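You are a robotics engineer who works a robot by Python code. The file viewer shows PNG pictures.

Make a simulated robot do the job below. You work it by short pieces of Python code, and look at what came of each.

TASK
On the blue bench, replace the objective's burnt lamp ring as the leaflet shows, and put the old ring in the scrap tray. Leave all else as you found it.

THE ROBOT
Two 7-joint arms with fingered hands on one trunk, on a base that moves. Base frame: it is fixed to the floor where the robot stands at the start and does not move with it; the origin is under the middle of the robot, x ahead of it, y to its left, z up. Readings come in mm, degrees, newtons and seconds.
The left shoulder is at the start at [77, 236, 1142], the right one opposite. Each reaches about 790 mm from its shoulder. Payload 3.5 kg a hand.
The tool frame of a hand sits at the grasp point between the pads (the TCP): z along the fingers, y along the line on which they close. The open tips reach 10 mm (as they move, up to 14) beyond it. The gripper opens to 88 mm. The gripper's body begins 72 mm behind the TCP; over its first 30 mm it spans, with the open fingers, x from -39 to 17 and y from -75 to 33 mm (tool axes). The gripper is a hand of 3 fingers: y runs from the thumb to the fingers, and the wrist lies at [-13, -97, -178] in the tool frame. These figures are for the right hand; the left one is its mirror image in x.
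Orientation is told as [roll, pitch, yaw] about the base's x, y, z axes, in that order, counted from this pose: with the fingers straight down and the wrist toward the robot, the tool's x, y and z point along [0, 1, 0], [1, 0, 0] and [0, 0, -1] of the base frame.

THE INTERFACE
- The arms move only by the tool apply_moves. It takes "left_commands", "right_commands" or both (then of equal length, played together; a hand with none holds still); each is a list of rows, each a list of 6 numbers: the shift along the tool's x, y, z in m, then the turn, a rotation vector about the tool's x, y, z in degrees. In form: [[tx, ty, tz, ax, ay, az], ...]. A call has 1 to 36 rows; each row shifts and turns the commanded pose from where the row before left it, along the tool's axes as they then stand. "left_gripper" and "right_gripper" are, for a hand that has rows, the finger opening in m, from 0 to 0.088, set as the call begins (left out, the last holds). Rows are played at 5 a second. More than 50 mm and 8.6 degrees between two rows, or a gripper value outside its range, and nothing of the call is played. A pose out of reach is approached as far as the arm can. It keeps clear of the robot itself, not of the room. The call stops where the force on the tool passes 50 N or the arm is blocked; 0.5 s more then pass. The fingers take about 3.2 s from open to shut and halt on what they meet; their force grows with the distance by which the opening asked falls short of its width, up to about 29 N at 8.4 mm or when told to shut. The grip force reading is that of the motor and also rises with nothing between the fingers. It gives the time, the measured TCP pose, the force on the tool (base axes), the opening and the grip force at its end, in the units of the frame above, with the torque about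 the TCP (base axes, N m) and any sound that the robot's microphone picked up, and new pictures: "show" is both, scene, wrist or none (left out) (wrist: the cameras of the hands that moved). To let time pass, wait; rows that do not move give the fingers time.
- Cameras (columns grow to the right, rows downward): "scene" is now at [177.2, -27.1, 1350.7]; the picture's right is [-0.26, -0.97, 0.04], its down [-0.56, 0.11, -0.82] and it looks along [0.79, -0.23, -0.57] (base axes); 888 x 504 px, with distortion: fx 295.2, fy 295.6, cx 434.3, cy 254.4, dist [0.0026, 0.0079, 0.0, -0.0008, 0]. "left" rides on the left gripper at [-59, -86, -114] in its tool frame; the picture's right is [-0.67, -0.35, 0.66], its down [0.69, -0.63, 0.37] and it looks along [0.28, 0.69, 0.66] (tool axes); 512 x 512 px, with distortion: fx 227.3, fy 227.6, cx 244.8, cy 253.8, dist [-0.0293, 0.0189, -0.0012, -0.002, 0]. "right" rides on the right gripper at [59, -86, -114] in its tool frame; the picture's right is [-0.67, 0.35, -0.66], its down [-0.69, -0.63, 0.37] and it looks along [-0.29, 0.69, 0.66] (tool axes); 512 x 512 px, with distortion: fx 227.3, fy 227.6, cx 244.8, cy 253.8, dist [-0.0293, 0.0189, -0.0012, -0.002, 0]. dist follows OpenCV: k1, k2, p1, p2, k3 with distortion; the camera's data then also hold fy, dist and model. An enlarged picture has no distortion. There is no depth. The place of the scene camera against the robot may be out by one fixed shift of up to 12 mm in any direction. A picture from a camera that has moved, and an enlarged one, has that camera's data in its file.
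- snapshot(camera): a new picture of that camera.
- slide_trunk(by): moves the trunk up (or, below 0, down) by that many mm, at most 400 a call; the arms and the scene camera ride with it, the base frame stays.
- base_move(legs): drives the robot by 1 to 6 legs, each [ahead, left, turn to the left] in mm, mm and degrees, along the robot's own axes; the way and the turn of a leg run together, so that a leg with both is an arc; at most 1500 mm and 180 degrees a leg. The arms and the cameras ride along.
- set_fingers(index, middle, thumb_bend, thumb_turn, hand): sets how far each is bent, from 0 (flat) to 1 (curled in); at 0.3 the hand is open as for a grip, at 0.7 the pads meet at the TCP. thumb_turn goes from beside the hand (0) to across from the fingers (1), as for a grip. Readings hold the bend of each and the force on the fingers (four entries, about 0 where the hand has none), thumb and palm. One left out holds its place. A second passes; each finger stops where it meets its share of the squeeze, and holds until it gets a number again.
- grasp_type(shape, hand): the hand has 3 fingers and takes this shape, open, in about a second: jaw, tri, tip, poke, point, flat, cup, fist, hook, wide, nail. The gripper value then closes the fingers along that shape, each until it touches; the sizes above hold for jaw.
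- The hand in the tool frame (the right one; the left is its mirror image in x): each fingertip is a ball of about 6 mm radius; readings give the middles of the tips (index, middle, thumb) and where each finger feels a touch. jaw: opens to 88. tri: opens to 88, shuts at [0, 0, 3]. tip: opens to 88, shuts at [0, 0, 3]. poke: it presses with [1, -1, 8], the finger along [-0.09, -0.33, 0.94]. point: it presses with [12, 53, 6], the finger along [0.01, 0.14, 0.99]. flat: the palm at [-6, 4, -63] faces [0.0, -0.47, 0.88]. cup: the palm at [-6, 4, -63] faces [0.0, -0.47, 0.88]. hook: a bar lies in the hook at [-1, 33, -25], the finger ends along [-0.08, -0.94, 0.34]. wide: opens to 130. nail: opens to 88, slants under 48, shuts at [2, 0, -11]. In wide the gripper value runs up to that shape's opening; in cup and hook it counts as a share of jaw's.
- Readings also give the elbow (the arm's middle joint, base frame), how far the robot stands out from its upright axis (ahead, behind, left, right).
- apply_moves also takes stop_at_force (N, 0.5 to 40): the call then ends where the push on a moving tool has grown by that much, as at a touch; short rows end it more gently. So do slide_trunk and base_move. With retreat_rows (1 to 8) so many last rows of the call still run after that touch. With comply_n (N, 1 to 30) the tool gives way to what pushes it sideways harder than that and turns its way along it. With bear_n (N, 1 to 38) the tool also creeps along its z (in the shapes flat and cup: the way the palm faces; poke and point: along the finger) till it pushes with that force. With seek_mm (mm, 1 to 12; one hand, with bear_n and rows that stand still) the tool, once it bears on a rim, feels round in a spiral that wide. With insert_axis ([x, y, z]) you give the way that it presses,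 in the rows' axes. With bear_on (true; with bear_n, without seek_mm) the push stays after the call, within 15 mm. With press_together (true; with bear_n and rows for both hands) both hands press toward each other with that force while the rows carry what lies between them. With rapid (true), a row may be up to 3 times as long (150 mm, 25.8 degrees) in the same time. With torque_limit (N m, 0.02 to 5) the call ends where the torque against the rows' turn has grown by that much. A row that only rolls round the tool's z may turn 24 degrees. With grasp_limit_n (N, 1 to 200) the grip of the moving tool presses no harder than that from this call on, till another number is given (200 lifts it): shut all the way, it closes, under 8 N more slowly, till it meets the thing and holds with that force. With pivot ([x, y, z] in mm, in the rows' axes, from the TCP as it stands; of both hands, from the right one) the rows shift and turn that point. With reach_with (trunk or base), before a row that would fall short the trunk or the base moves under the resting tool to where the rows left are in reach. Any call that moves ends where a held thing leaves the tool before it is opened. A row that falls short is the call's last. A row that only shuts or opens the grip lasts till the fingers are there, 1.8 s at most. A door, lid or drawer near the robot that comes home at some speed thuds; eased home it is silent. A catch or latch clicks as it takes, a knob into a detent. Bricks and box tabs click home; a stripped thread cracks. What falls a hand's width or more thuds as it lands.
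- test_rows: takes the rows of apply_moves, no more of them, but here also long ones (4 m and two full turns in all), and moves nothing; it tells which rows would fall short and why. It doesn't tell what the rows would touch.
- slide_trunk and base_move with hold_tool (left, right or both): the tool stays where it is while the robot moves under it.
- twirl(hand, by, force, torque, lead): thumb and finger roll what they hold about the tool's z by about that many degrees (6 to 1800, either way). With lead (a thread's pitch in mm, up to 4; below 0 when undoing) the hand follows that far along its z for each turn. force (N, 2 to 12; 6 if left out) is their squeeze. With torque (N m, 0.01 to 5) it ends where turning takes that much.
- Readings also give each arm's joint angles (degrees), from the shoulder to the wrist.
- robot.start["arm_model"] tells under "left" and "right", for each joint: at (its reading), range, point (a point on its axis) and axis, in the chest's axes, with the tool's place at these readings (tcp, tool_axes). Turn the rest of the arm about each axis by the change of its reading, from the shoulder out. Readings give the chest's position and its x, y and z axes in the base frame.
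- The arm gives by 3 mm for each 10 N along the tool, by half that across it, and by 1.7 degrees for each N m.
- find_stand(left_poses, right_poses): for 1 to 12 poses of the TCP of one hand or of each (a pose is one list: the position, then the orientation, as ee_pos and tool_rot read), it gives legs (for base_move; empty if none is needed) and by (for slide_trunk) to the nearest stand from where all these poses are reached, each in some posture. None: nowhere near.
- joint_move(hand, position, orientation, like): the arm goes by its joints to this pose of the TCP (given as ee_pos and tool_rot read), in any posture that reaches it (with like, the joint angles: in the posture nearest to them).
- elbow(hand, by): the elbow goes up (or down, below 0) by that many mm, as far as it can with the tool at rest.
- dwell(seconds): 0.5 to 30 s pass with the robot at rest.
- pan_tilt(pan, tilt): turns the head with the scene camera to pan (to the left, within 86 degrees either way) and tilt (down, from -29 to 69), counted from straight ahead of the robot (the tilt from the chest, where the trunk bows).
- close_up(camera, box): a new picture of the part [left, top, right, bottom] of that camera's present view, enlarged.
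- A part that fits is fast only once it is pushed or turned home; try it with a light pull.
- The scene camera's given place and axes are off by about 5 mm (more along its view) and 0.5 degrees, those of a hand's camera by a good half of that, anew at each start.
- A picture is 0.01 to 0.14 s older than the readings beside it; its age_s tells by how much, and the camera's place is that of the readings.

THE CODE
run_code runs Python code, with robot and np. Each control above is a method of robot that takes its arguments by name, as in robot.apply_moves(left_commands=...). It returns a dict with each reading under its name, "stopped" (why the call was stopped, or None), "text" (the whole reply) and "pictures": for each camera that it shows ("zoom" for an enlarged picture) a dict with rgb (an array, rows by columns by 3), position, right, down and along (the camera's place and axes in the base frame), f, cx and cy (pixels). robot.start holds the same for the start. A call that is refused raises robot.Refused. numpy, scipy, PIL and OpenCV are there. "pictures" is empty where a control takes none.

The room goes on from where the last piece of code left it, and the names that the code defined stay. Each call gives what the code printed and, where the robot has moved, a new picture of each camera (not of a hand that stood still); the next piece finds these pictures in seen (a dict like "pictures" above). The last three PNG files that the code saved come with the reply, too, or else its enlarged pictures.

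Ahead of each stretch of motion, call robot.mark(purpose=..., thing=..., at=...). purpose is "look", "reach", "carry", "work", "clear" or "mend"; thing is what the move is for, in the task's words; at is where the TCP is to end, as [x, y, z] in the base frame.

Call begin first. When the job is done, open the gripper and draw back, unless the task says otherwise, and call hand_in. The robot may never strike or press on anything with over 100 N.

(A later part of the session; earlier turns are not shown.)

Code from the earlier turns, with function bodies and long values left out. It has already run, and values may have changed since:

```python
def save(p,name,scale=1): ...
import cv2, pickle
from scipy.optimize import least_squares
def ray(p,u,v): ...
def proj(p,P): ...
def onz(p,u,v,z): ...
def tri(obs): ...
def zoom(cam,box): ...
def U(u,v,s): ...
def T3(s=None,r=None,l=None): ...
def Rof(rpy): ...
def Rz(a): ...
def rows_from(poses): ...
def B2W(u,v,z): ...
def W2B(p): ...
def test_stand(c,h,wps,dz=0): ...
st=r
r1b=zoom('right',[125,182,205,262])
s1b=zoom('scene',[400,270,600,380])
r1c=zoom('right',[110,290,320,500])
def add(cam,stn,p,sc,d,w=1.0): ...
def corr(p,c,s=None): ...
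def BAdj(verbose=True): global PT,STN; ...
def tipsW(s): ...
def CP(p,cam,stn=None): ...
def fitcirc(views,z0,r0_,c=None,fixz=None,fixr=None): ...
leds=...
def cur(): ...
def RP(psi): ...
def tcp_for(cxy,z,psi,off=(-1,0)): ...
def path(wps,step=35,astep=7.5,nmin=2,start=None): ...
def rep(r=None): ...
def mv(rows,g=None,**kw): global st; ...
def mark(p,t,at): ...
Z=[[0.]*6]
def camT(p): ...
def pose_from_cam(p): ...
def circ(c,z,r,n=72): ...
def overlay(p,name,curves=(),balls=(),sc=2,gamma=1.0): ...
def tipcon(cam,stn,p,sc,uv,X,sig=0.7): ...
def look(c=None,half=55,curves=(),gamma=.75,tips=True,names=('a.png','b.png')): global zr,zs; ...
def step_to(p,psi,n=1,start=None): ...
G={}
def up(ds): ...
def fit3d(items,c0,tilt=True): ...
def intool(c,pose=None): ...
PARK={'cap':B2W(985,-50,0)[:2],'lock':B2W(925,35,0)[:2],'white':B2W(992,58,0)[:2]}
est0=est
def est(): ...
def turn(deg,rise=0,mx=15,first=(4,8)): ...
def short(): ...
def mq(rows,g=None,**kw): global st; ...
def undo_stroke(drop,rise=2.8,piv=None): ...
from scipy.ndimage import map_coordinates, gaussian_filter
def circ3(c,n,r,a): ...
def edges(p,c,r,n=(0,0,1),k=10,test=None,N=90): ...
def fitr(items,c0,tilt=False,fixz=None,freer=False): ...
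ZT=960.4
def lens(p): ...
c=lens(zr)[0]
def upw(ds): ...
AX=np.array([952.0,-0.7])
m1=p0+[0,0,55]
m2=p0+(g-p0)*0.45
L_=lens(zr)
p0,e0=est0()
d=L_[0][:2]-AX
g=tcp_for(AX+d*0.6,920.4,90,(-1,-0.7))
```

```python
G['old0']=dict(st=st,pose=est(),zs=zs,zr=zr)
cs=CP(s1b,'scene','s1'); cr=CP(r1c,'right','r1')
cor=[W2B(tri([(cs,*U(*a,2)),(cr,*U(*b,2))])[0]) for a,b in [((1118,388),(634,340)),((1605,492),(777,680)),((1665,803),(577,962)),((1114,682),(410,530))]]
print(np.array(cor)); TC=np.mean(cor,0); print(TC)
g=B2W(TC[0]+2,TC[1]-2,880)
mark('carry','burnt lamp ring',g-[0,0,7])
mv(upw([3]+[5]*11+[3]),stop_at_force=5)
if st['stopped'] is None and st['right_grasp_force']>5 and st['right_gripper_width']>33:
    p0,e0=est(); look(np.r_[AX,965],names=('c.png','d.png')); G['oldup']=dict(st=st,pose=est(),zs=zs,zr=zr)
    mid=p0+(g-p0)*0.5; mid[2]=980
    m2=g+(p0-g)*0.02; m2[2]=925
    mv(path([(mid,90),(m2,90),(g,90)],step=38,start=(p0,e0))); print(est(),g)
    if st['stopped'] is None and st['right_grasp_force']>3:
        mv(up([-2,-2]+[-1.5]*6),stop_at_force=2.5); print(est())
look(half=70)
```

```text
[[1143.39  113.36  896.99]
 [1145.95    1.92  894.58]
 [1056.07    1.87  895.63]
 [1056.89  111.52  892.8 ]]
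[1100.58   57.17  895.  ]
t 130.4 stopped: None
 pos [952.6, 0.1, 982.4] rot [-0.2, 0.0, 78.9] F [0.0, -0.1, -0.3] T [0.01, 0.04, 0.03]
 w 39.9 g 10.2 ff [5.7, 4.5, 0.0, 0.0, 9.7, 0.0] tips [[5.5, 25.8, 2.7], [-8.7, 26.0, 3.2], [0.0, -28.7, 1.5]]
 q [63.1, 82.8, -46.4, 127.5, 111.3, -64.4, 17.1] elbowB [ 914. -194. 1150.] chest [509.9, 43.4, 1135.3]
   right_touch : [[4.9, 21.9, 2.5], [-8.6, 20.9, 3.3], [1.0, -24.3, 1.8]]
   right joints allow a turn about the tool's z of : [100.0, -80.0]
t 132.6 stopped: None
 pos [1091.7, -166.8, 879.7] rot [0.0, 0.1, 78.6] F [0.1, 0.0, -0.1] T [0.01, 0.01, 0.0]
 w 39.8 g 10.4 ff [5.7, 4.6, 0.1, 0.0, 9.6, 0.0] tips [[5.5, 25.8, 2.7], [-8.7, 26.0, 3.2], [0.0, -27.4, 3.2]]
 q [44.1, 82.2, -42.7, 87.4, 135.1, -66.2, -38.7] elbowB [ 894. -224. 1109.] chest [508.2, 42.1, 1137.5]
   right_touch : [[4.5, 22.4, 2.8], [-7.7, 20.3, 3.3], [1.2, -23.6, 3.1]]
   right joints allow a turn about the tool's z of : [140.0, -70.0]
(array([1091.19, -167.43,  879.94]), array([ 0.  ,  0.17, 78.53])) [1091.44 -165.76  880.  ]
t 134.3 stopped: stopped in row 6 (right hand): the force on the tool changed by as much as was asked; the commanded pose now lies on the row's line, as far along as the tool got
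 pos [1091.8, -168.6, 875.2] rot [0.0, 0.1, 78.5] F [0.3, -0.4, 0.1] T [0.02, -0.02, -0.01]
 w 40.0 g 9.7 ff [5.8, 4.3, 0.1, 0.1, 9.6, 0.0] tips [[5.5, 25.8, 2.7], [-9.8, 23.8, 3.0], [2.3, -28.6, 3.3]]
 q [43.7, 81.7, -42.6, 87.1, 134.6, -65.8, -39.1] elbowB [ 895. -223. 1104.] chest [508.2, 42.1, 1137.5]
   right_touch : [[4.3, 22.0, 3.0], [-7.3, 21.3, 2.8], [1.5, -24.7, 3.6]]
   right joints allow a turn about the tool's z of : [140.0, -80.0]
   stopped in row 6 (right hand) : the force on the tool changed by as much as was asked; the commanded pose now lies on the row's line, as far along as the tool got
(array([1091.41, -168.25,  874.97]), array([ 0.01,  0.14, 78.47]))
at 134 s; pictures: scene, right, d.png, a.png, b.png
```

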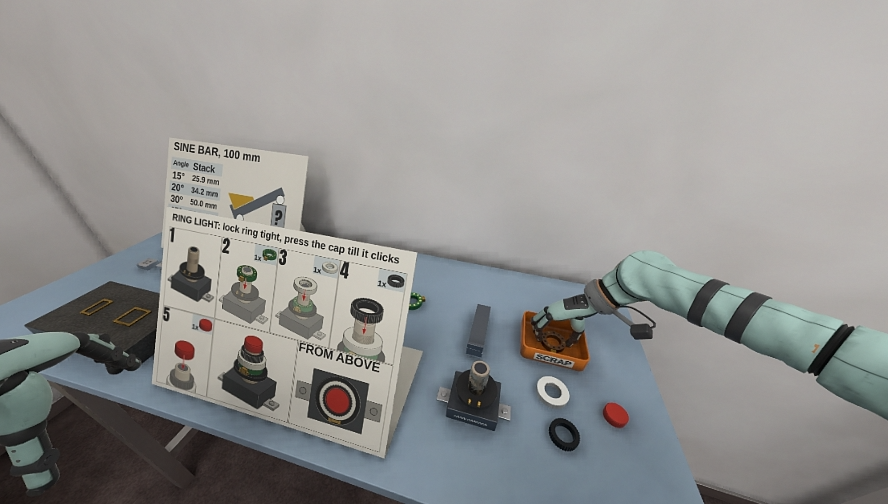

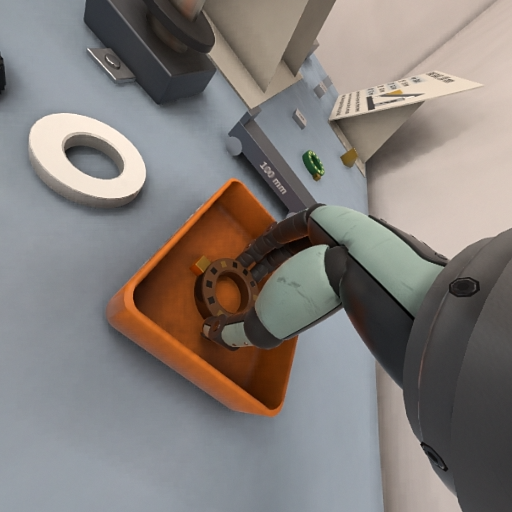

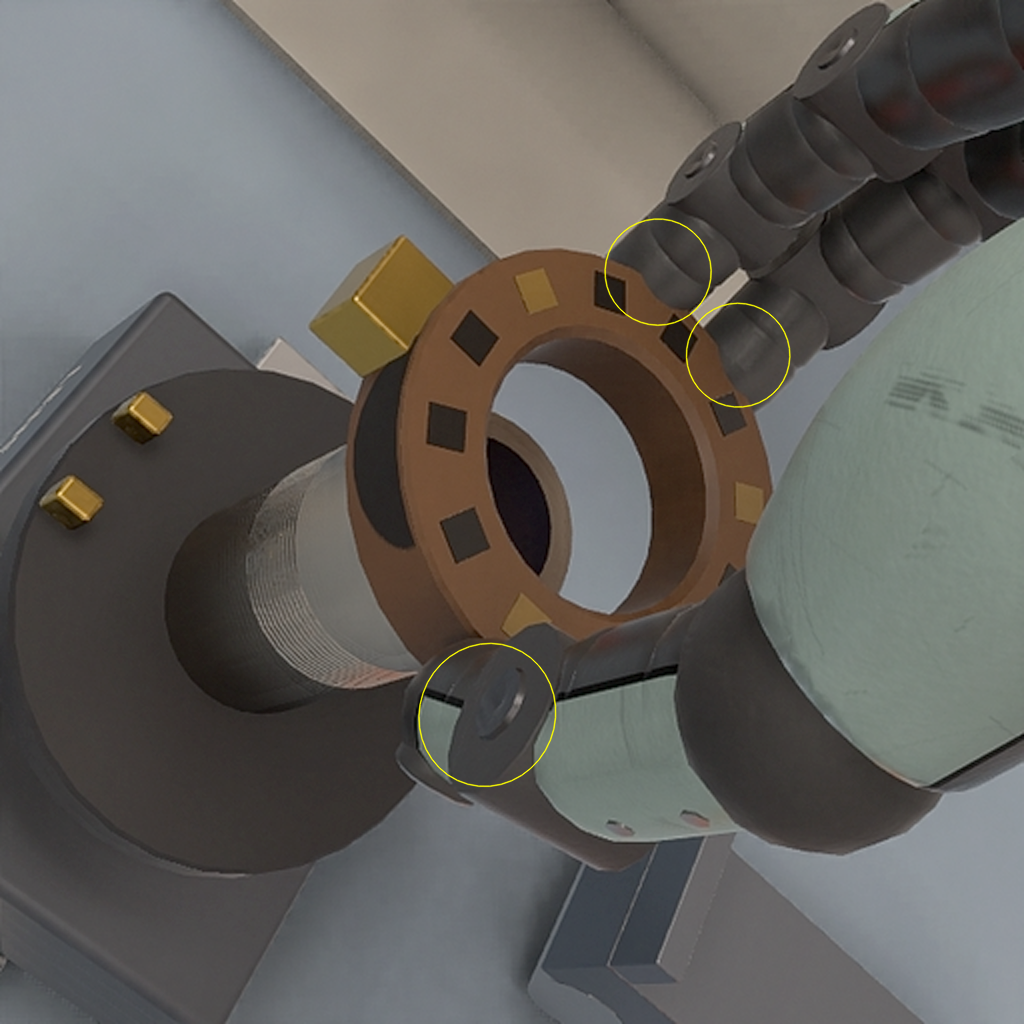

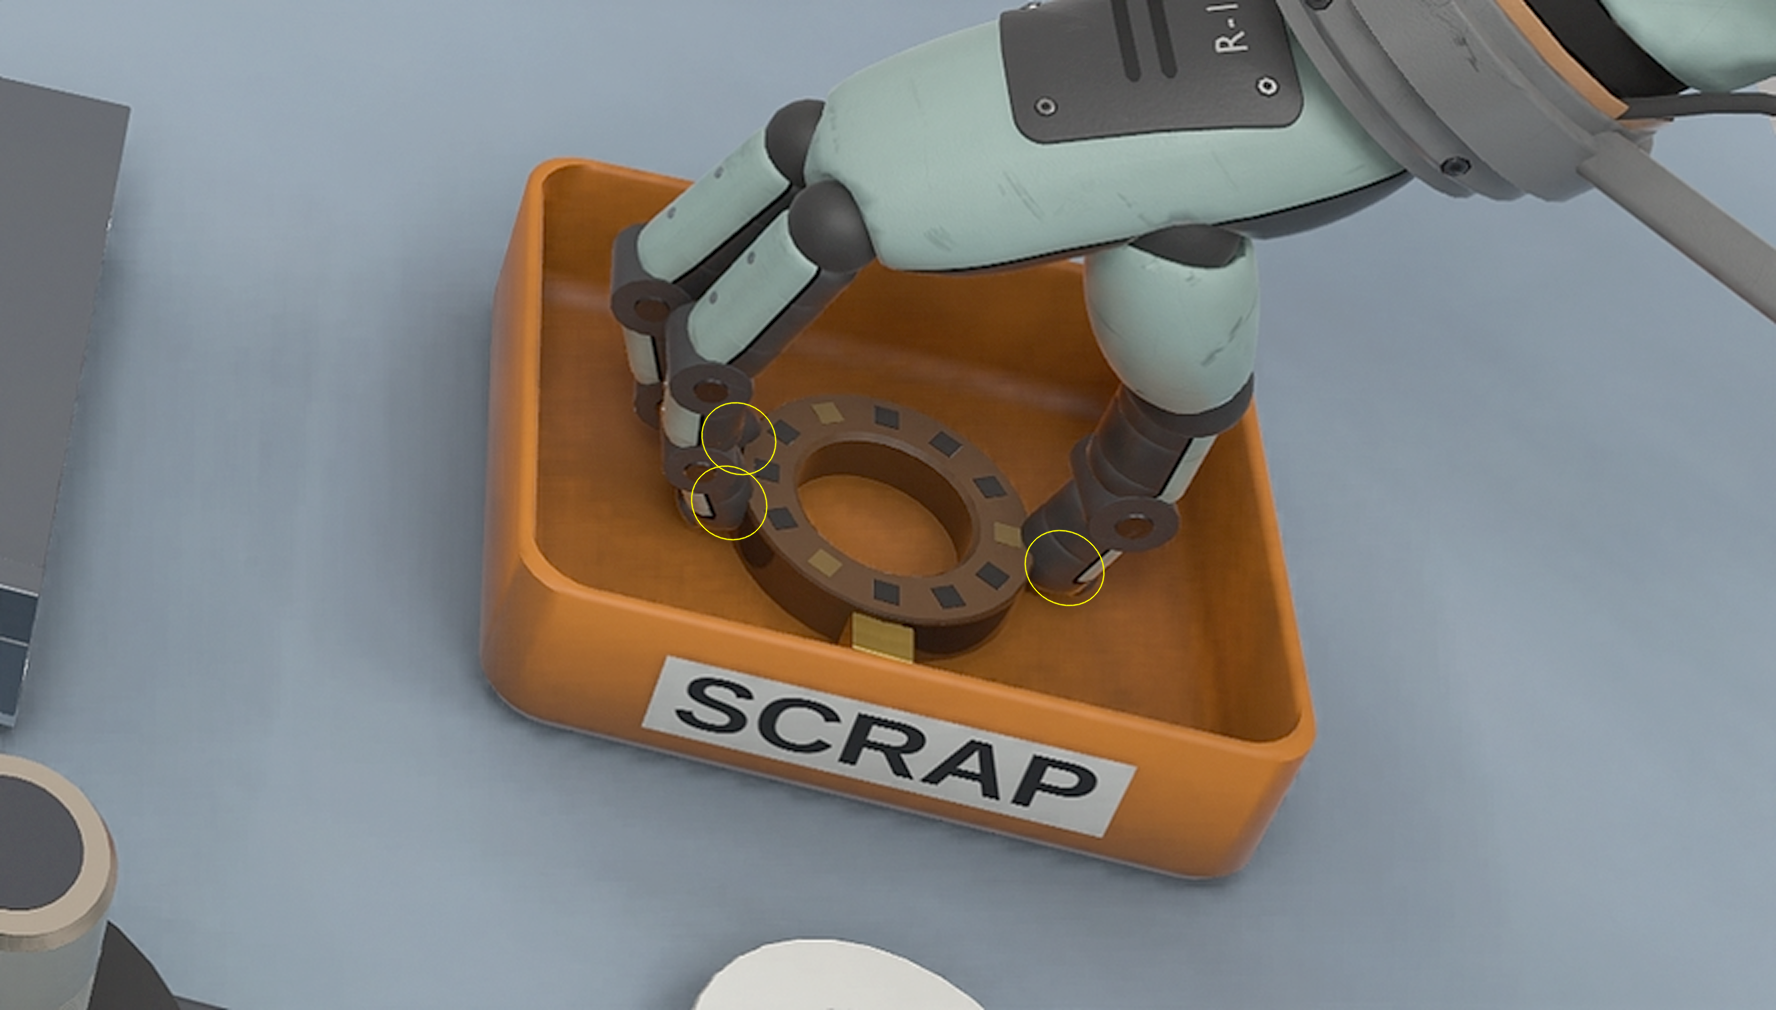

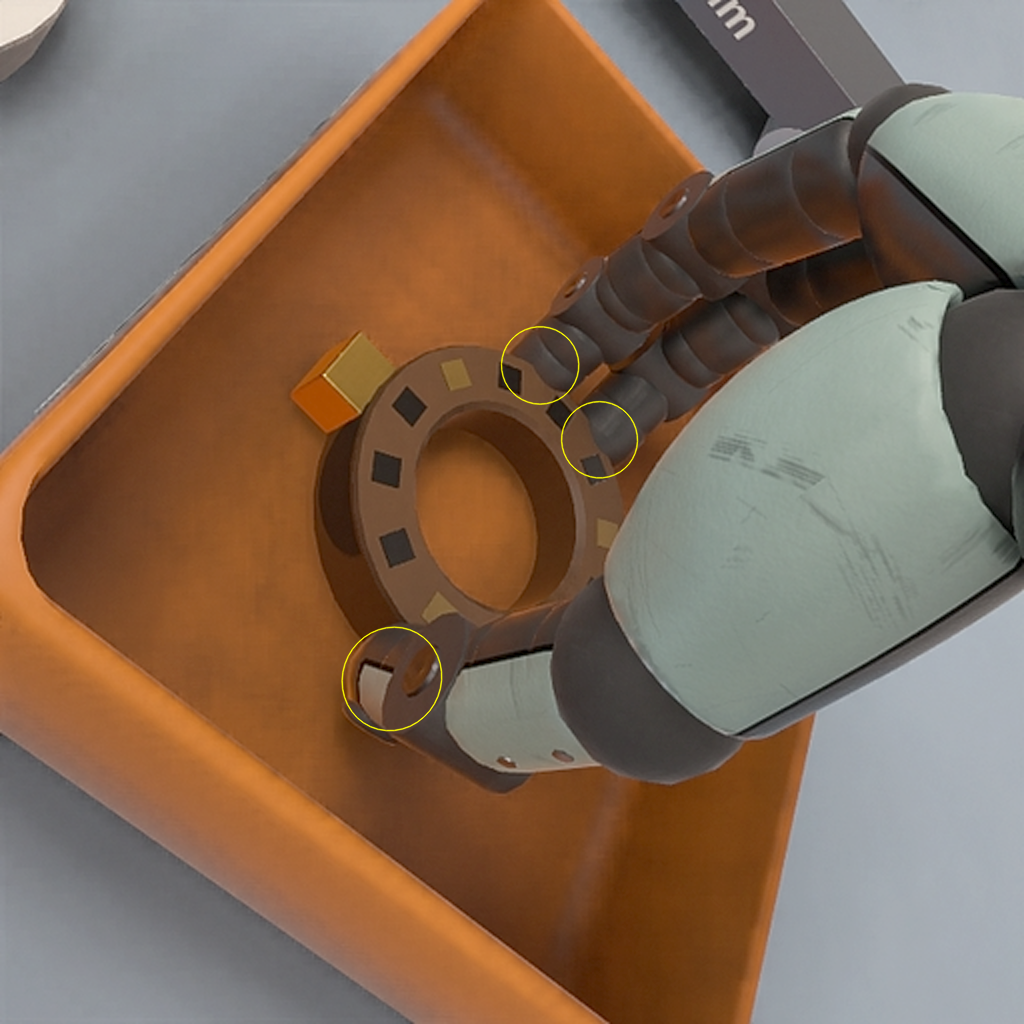

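```python
cb=CP(r1b,'right','r1')
P=np.array([onz(cb,*U(*l,2),871.2) for l in leds]); NR=P.mean(0); print(NR,W2B(NR),np.linalg.norm(P-NR,axis=1).mean())
p0,e0=est()
for psi in (70,85,100,125):
    poses=[(p0,Rof(e0)),(p0+[0,0,70],RP(90)),(np.r_[NR[:2],935],RP(psi)),(np.r_[NR[:2],869],RP(psi))]
    print(psi,robot.test_rows(right_commands=rows_from(poses))['text'].split('\n')[0])
z=zoom('right',[270,100,370,200]); save(z,'a.png',2); rN=CP(z,'right')
sB=CP(zoom('scene',[400,345,560,435]),'scene'); save(sB,'b.png',2)
```

```text
[1182.14  133.46  871.2 ] [1131.8   366.46  871.2 ] 19.500986577980015
70 every row is in reach
85 every row is in reach
100 right hand would fall short: row 3 (row 3: the arm is stretched; short by 22.0 mm and 0.0 degrees; the last pose is in reach with the trunk moved by -100.0 mm; with reach_with the robot looks for a place from which the rows are in reach)
125 right hand would fall short: row 2, 3 (row 2: the arm is stretched; short by 53.0 mm and 6.0 degrees; the last pose is in reach with the trunk moved by -200.0 mm; with reach_with the robot looks for a place from which the rows are in reach)
at 134 s; pictures: scene, a.png, b.png
```

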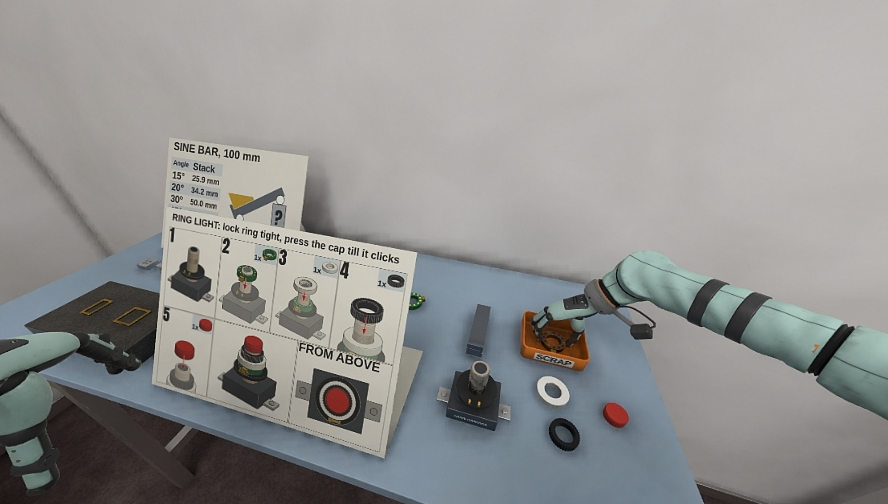

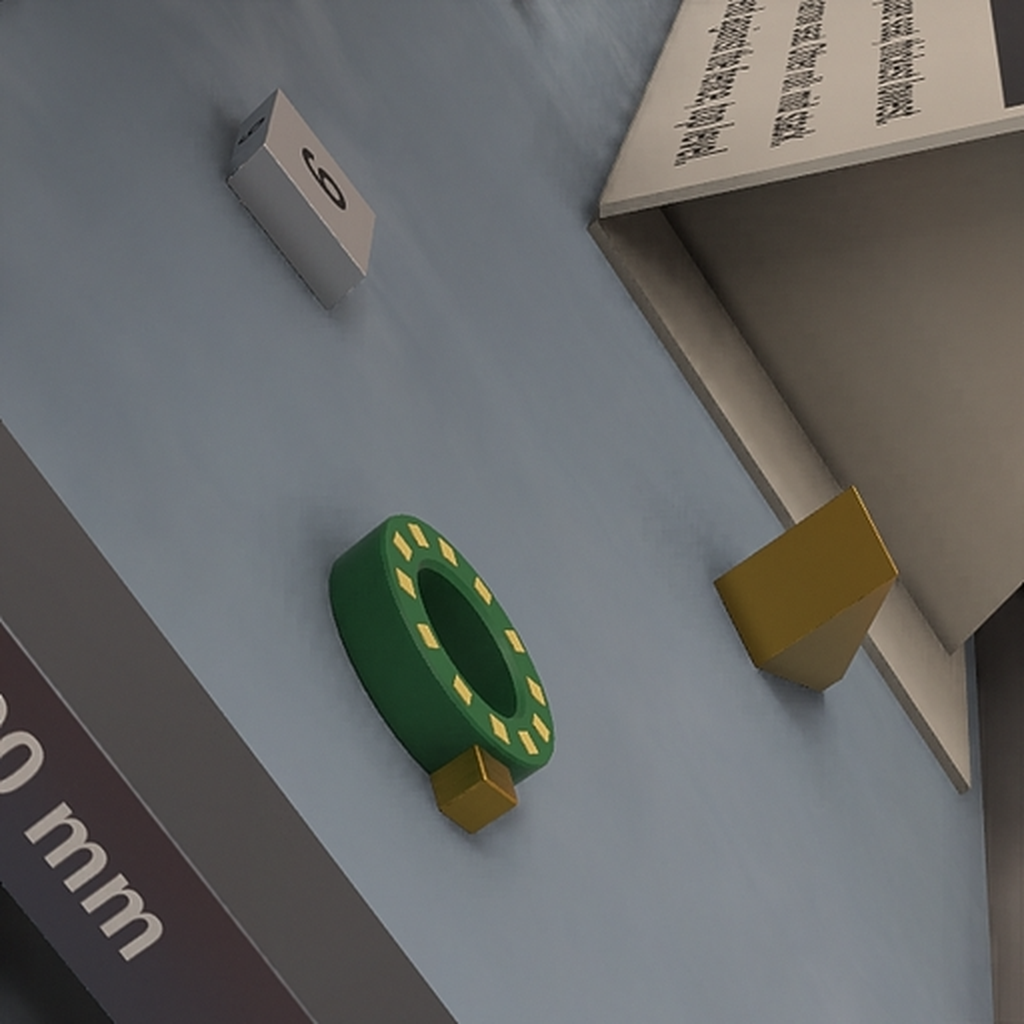

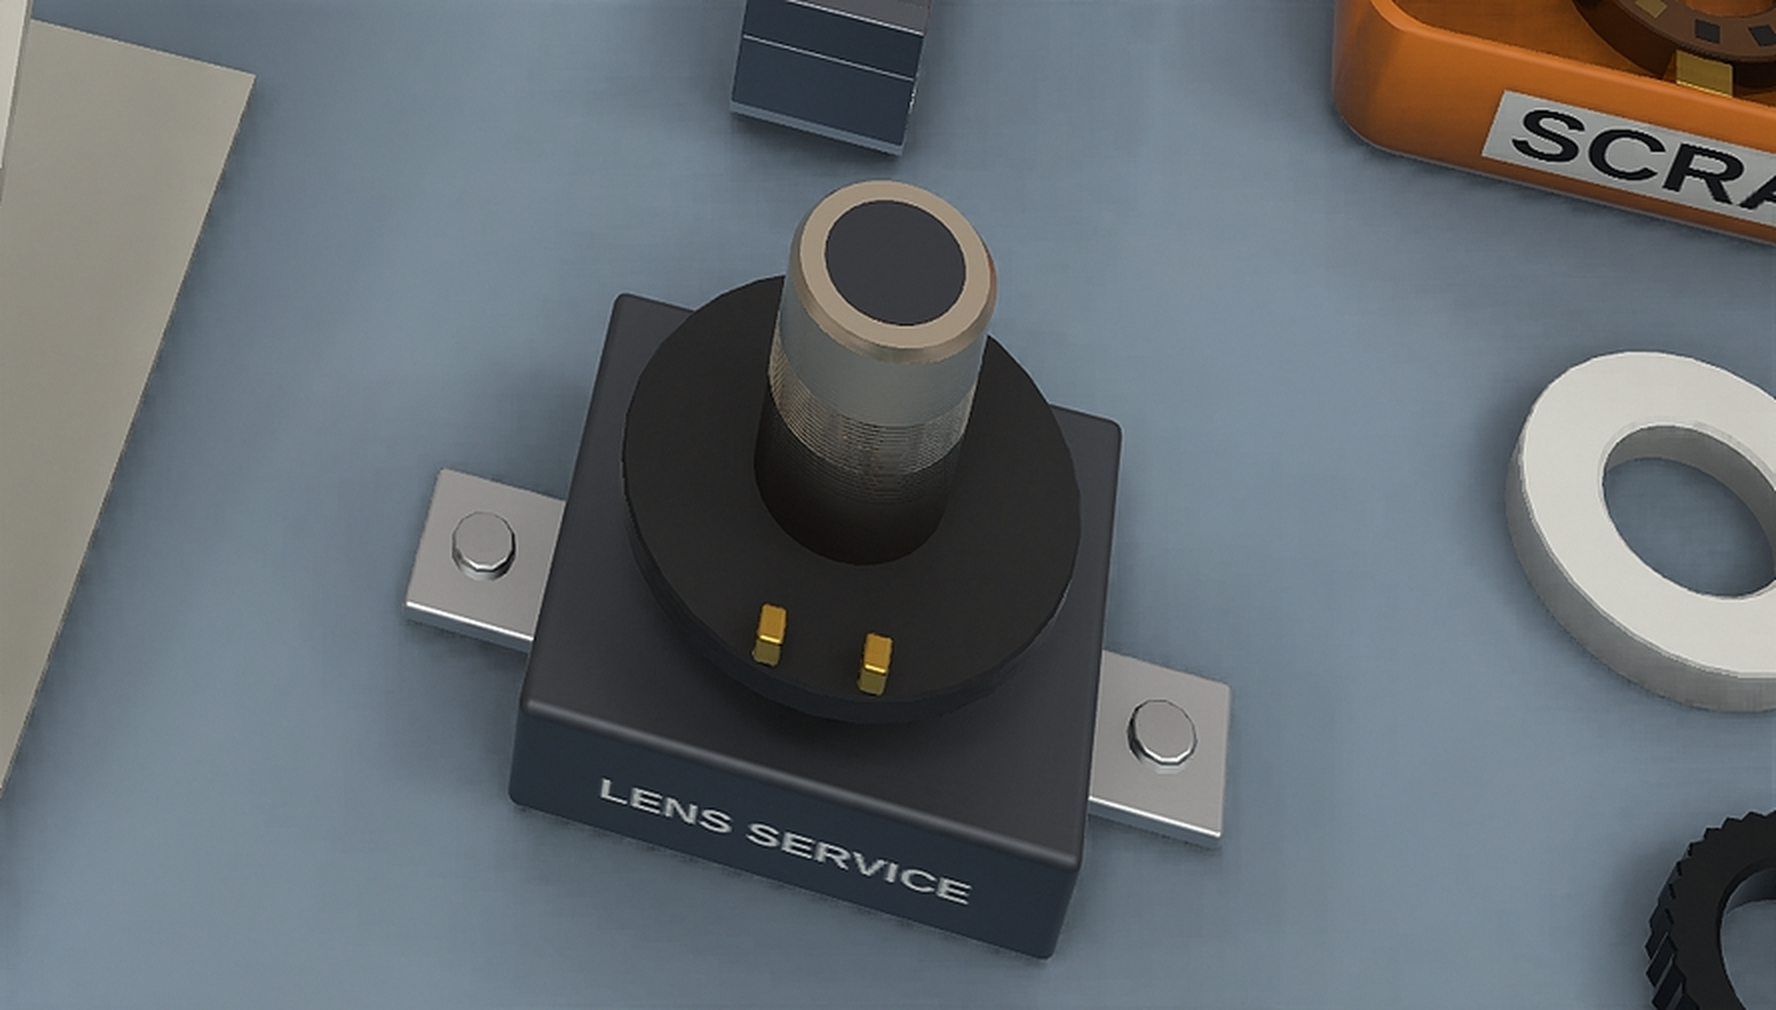

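```python
p0,e0=est()
mark('clear','burnt lamp ring',p0+[0,0,50])
mq(Z,g=62)
p0,e0=est(); PS1=72; g=tcp_for(NR,869.8,PS1,(-1,-0.7))
mark('reach','new lamp ring',g)
m1=p0+[0,0,48]; m2=p0+(g-p0)*0.3; m2[2]=945; m3=p0+(g-p0)*0.78; m3[2]=938
rows=path([(m1,90),(m2,84),(m3,74),(np.r_[g[:2],895],PS1)],step=40,start=(p0,e0))
print(robot.test_rows(right_commands=rows)['text'])
mv(rows); print(est(),g)
look(np.r_[NR[:2],880])
```

```text
t 135.4 None [1091.36 -168.33  874.65] F [-0.11, 0.17, 0.44] Tz 0.01 w 62.4 g 0.0 
every row is in reach
right fingertips at the last pose, as now bent (base frame): [[1196.0, 170.0, 891.0], [1208.0, 162.0, 892.0], [1162.0, 103.0, 892.0]]
t 138.8 stopped: None
 pos [1183.6, 136.2, 896.2] rot [0.2, 0.0, 60.3] F [-0.8, 0.0, 0.0] T [0.0, -0.03, 0.02]
 w 63.0 g 0.1 ff [0.1, 0.0, 0.0, 0.1, 0.0, 0.1] tips [[4.7, 37.6, 3.9], [-9.8, 36.2, 2.9], [-0.9, -38.2, 2.6]]
 q [79.4, 37.6, -59.4, 54.8, 101.0, -61.7, 3.2] elbowB [ 946.   34. 1090.] chest [510.3, 43.4, 1136.6]
   right joints allow a turn about the tool's z of : [100.0, -20.0]
(array([1183.15,  136.47,  895.54]), array([ 0.16, -0.01, 60.34])) [1181.61  134.56  869.8 ]
at 139 s; pictures: scene, right, a.png, b.png
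```

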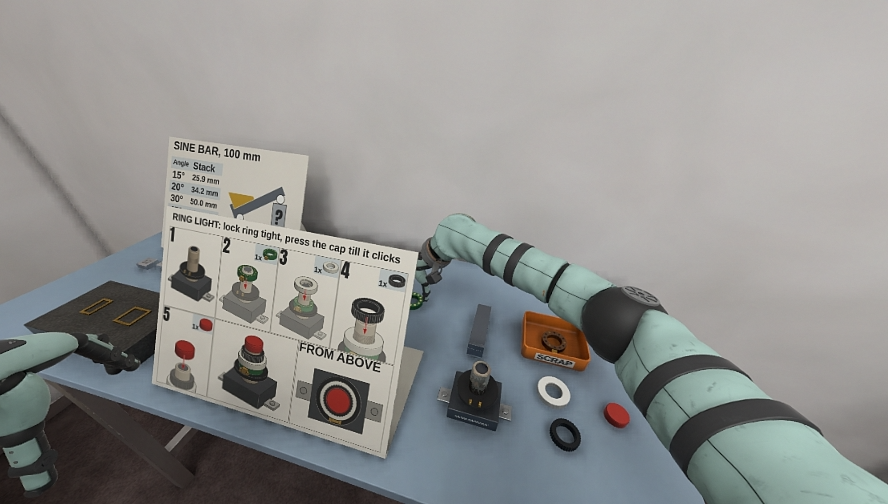

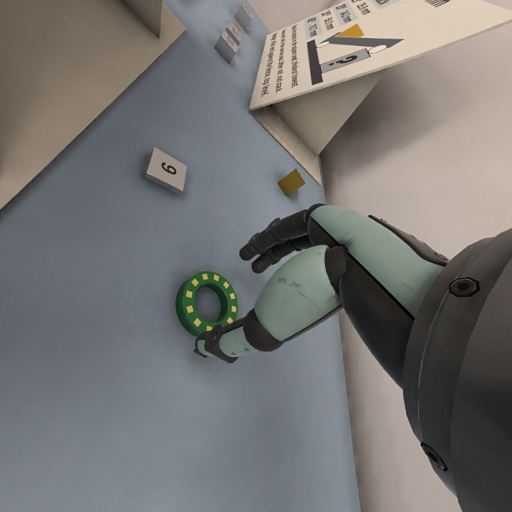

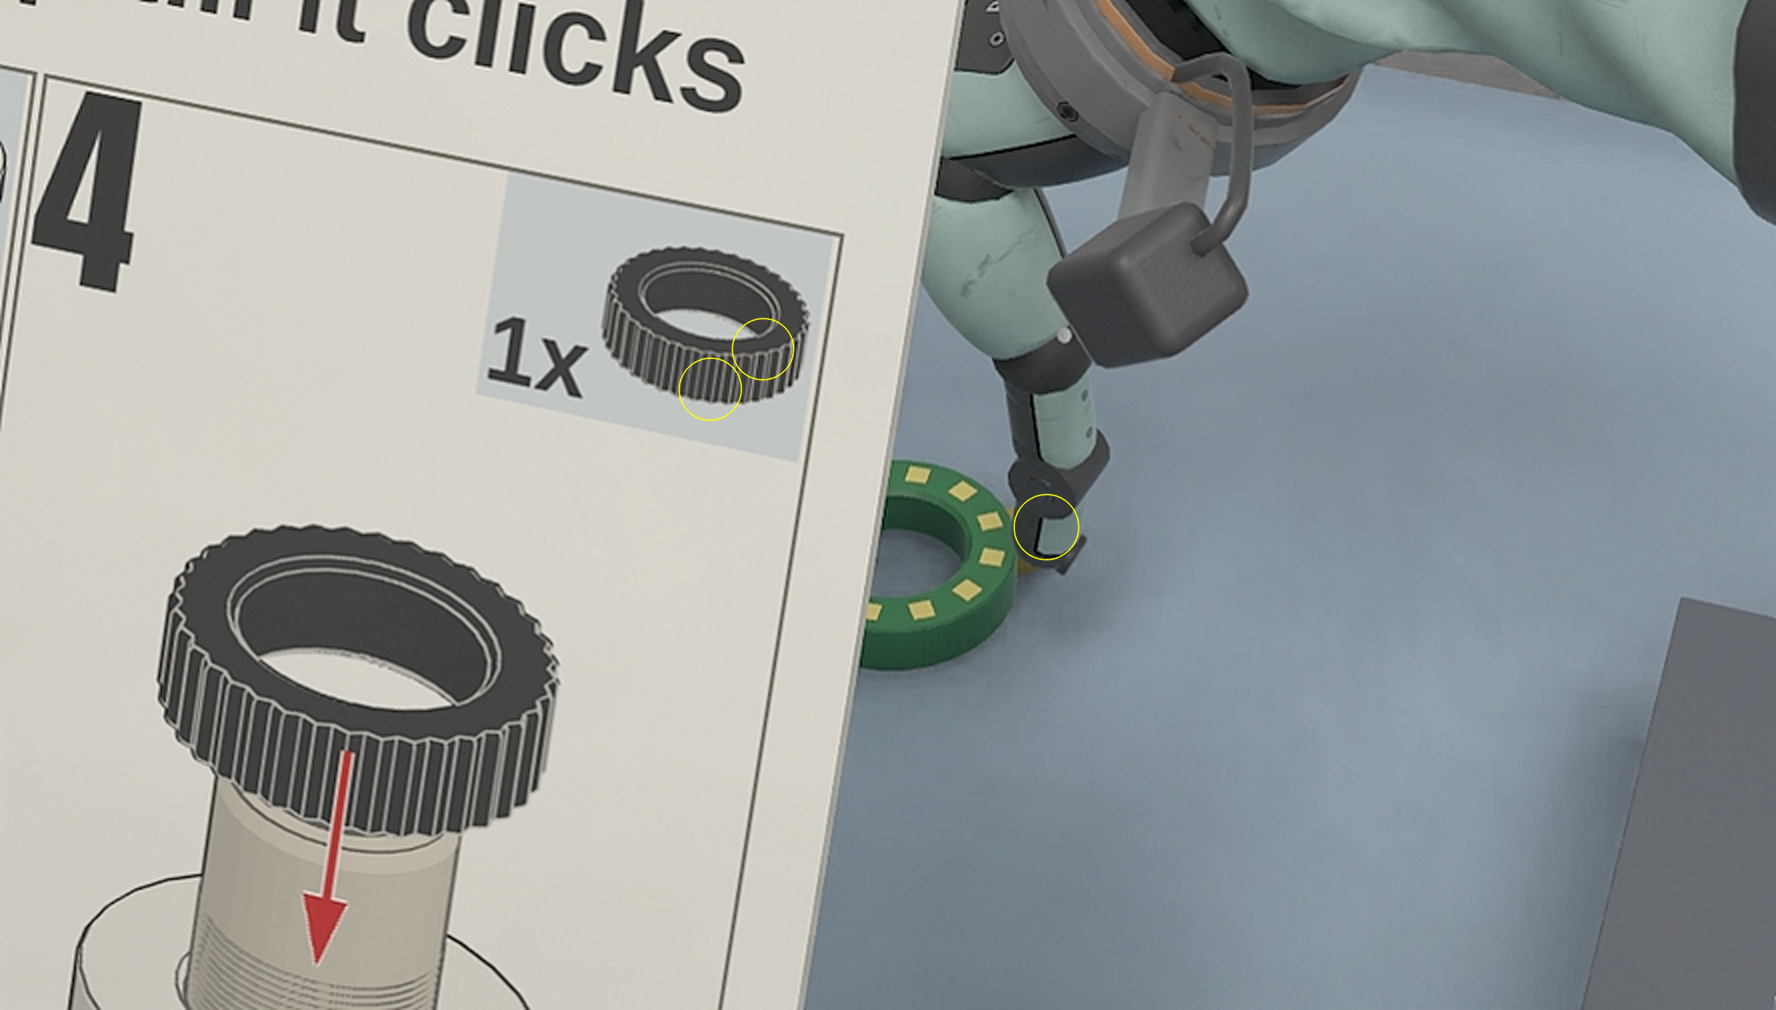

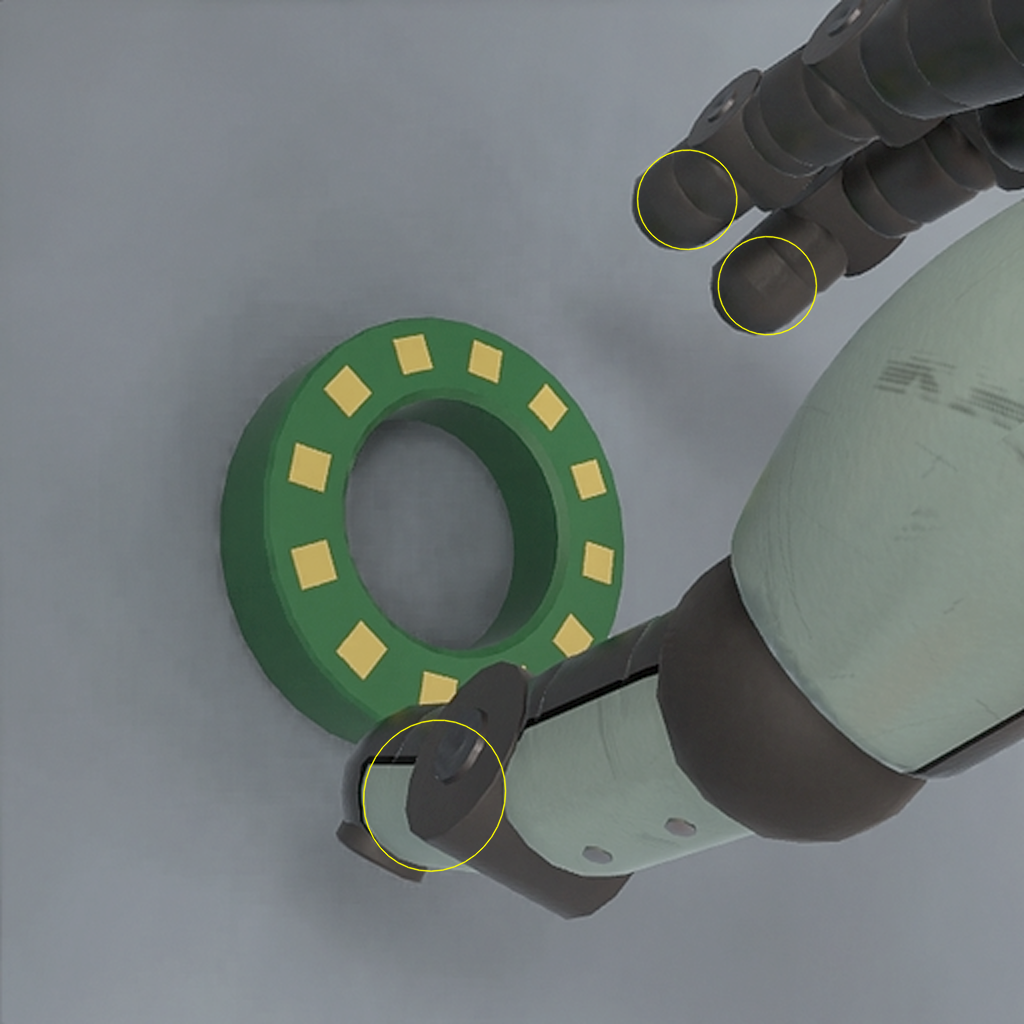

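```python
def ledpts(p):
    im=np.asarray(p['rgb']).astype(int); R_,G_,B_=im[...,0],im[...,1],im[...,2]
    m=((R_>110)&(R_-B_>45)&(G_>0.72*R_)&(G_<1.05*R_)).astype(np.uint8)
    green=(G_>R_+15)&(G_>B_+10)
    n,lab,stats,cen=cv2.connectedComponentsWithStats(m); out=[]
    for i in range(1,n):
        if stats[i,4]<25 or stats[i,4]>1500: continue
        b=(lab==i).astype(np.uint8); ring=(cv2.dilate(b,np.ones((7,7)))-cv2.dilate(b,np.ones((3,3))))>0
        if green[ring].mean()>0.93: out.append(cen[i])
    return np.array(out)
def ledfit(pics,c0,ph0,RL=19.5,tilt=True,fixz=None):
    obs=[(p,ledpts(p)) for p in pics]; obs=[(p,q) for p,q in obs if len(q)]
    def model(x):
        n=np.r_[x[3:5] if tilt else (0,0),1]; n=n/np.linalg.norm(n)
        c=np.r_[x[:2],x[2] if fixz is None else fixz]
        return c,n,circ3(c,n,RL+(x[6] if fixz is not None else 0),np.radians(x[5]+30*np.arange(12)))
    def f(x):
        X=model(x)[2]; res=[]
        for p,q in obs:
            u=proj(p,X); d=q[:,None]-u[None]; i=np.argmin((d**2).sum(2),1); res.append(d[np.arange(len(q)),i].ravel())
        return np.concatenate(res)
    s=min((least_squares(f,np.r_[c0,0,0,ph0+a,0]) for a in (-8,0,8)),key=lambda s:s.cost)
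    c,n,_=model(s.x); ph=(s.x[5]-ph0+15)%30-15+ph0
    return c,n,round(ph,2),round(s.x[6],2),round(float(np.sqrt(np.mean(s.fun**2))),2),[len(q) for p,q in obs]
print(ledfit([zr],NR,-66.8)); F=ledfit([zr],NR,-66.8,tilt=False,fixz=871.2); print(F); print(ledfit([cb],NR,-66.8,tilt=False,fixz=871.2))
p0,e0=est0(); p0[2]=est()[0][2]
g=tcp_for(F[0],869.8,PS1,(-1,-0.7))
assert np.linalg.norm(F[0]-NR)<4
mark('reach','new lamp ring',g)
mv(path([(g,PS1)],step=12,start=(p0,e0)),g=59); print(est(),g)
look(np.r_[NR[:2],872]); F=ledfit([zr],NR,-66.8,tilt=False); print(F,intool(F[0],est0()))
```

```text
(array([1181.9 ,  134.31,  870.96]), array([0., 0., 1.]), np.float64(-66.68), np.float64(0.0), 0.05, [9])
(array([1181.75,  134.24,  871.2 ]), array([0., 0., 1.]), np.float64(-66.69), np.float64(-0.05), 0.06, [9])
(array([1182.11,  133.46,  871.2 ]), array([0., 0., 1.]), np.float64(-66.75), np.float64(-0.0), 0.05, [12])
t 139.9 stopped: None
 pos [1181.5, 133.0, 870.0] rot [0.2, -0.2, 60.2] F [-0.2, 1.0, 1.3] T [0.05, -0.01, -0.01]
 w 59.4 g 0.0 ff [0.1, 1.9, 0.0, 0.1, 0.0, 0.1] tips [[4.4, 36.0, 4.2], [-9.8, 36.2, 2.9], [0.6, -35.1, 2.7]]
 q [77.1, 36.5, -59.3, 53.7, 99.4, -59.1, 1.1] elbowB [ 947.   35. 1073.] chest [509.9, 43.3, 1136.7]
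   right_touch : [None, [-8.0, 36.0, 10.4], None]
   right joints allow a turn about the tool's z of : [100.0, -20.0]
(array([1181.68,  133.93,  869.59]), array([ 0.12, -0.14, 60.27])) [1181.22  135.34  869.8 ]
(array([1182.74,  134.24,  870.17]), array([0., 0., 1.]), np.float64(-66.7), np.float64(0.0), 0.08, [8]) [-1.08 -0.1  -0.99]
at 140 s; pictures: scene, right, a.png, b.png
```

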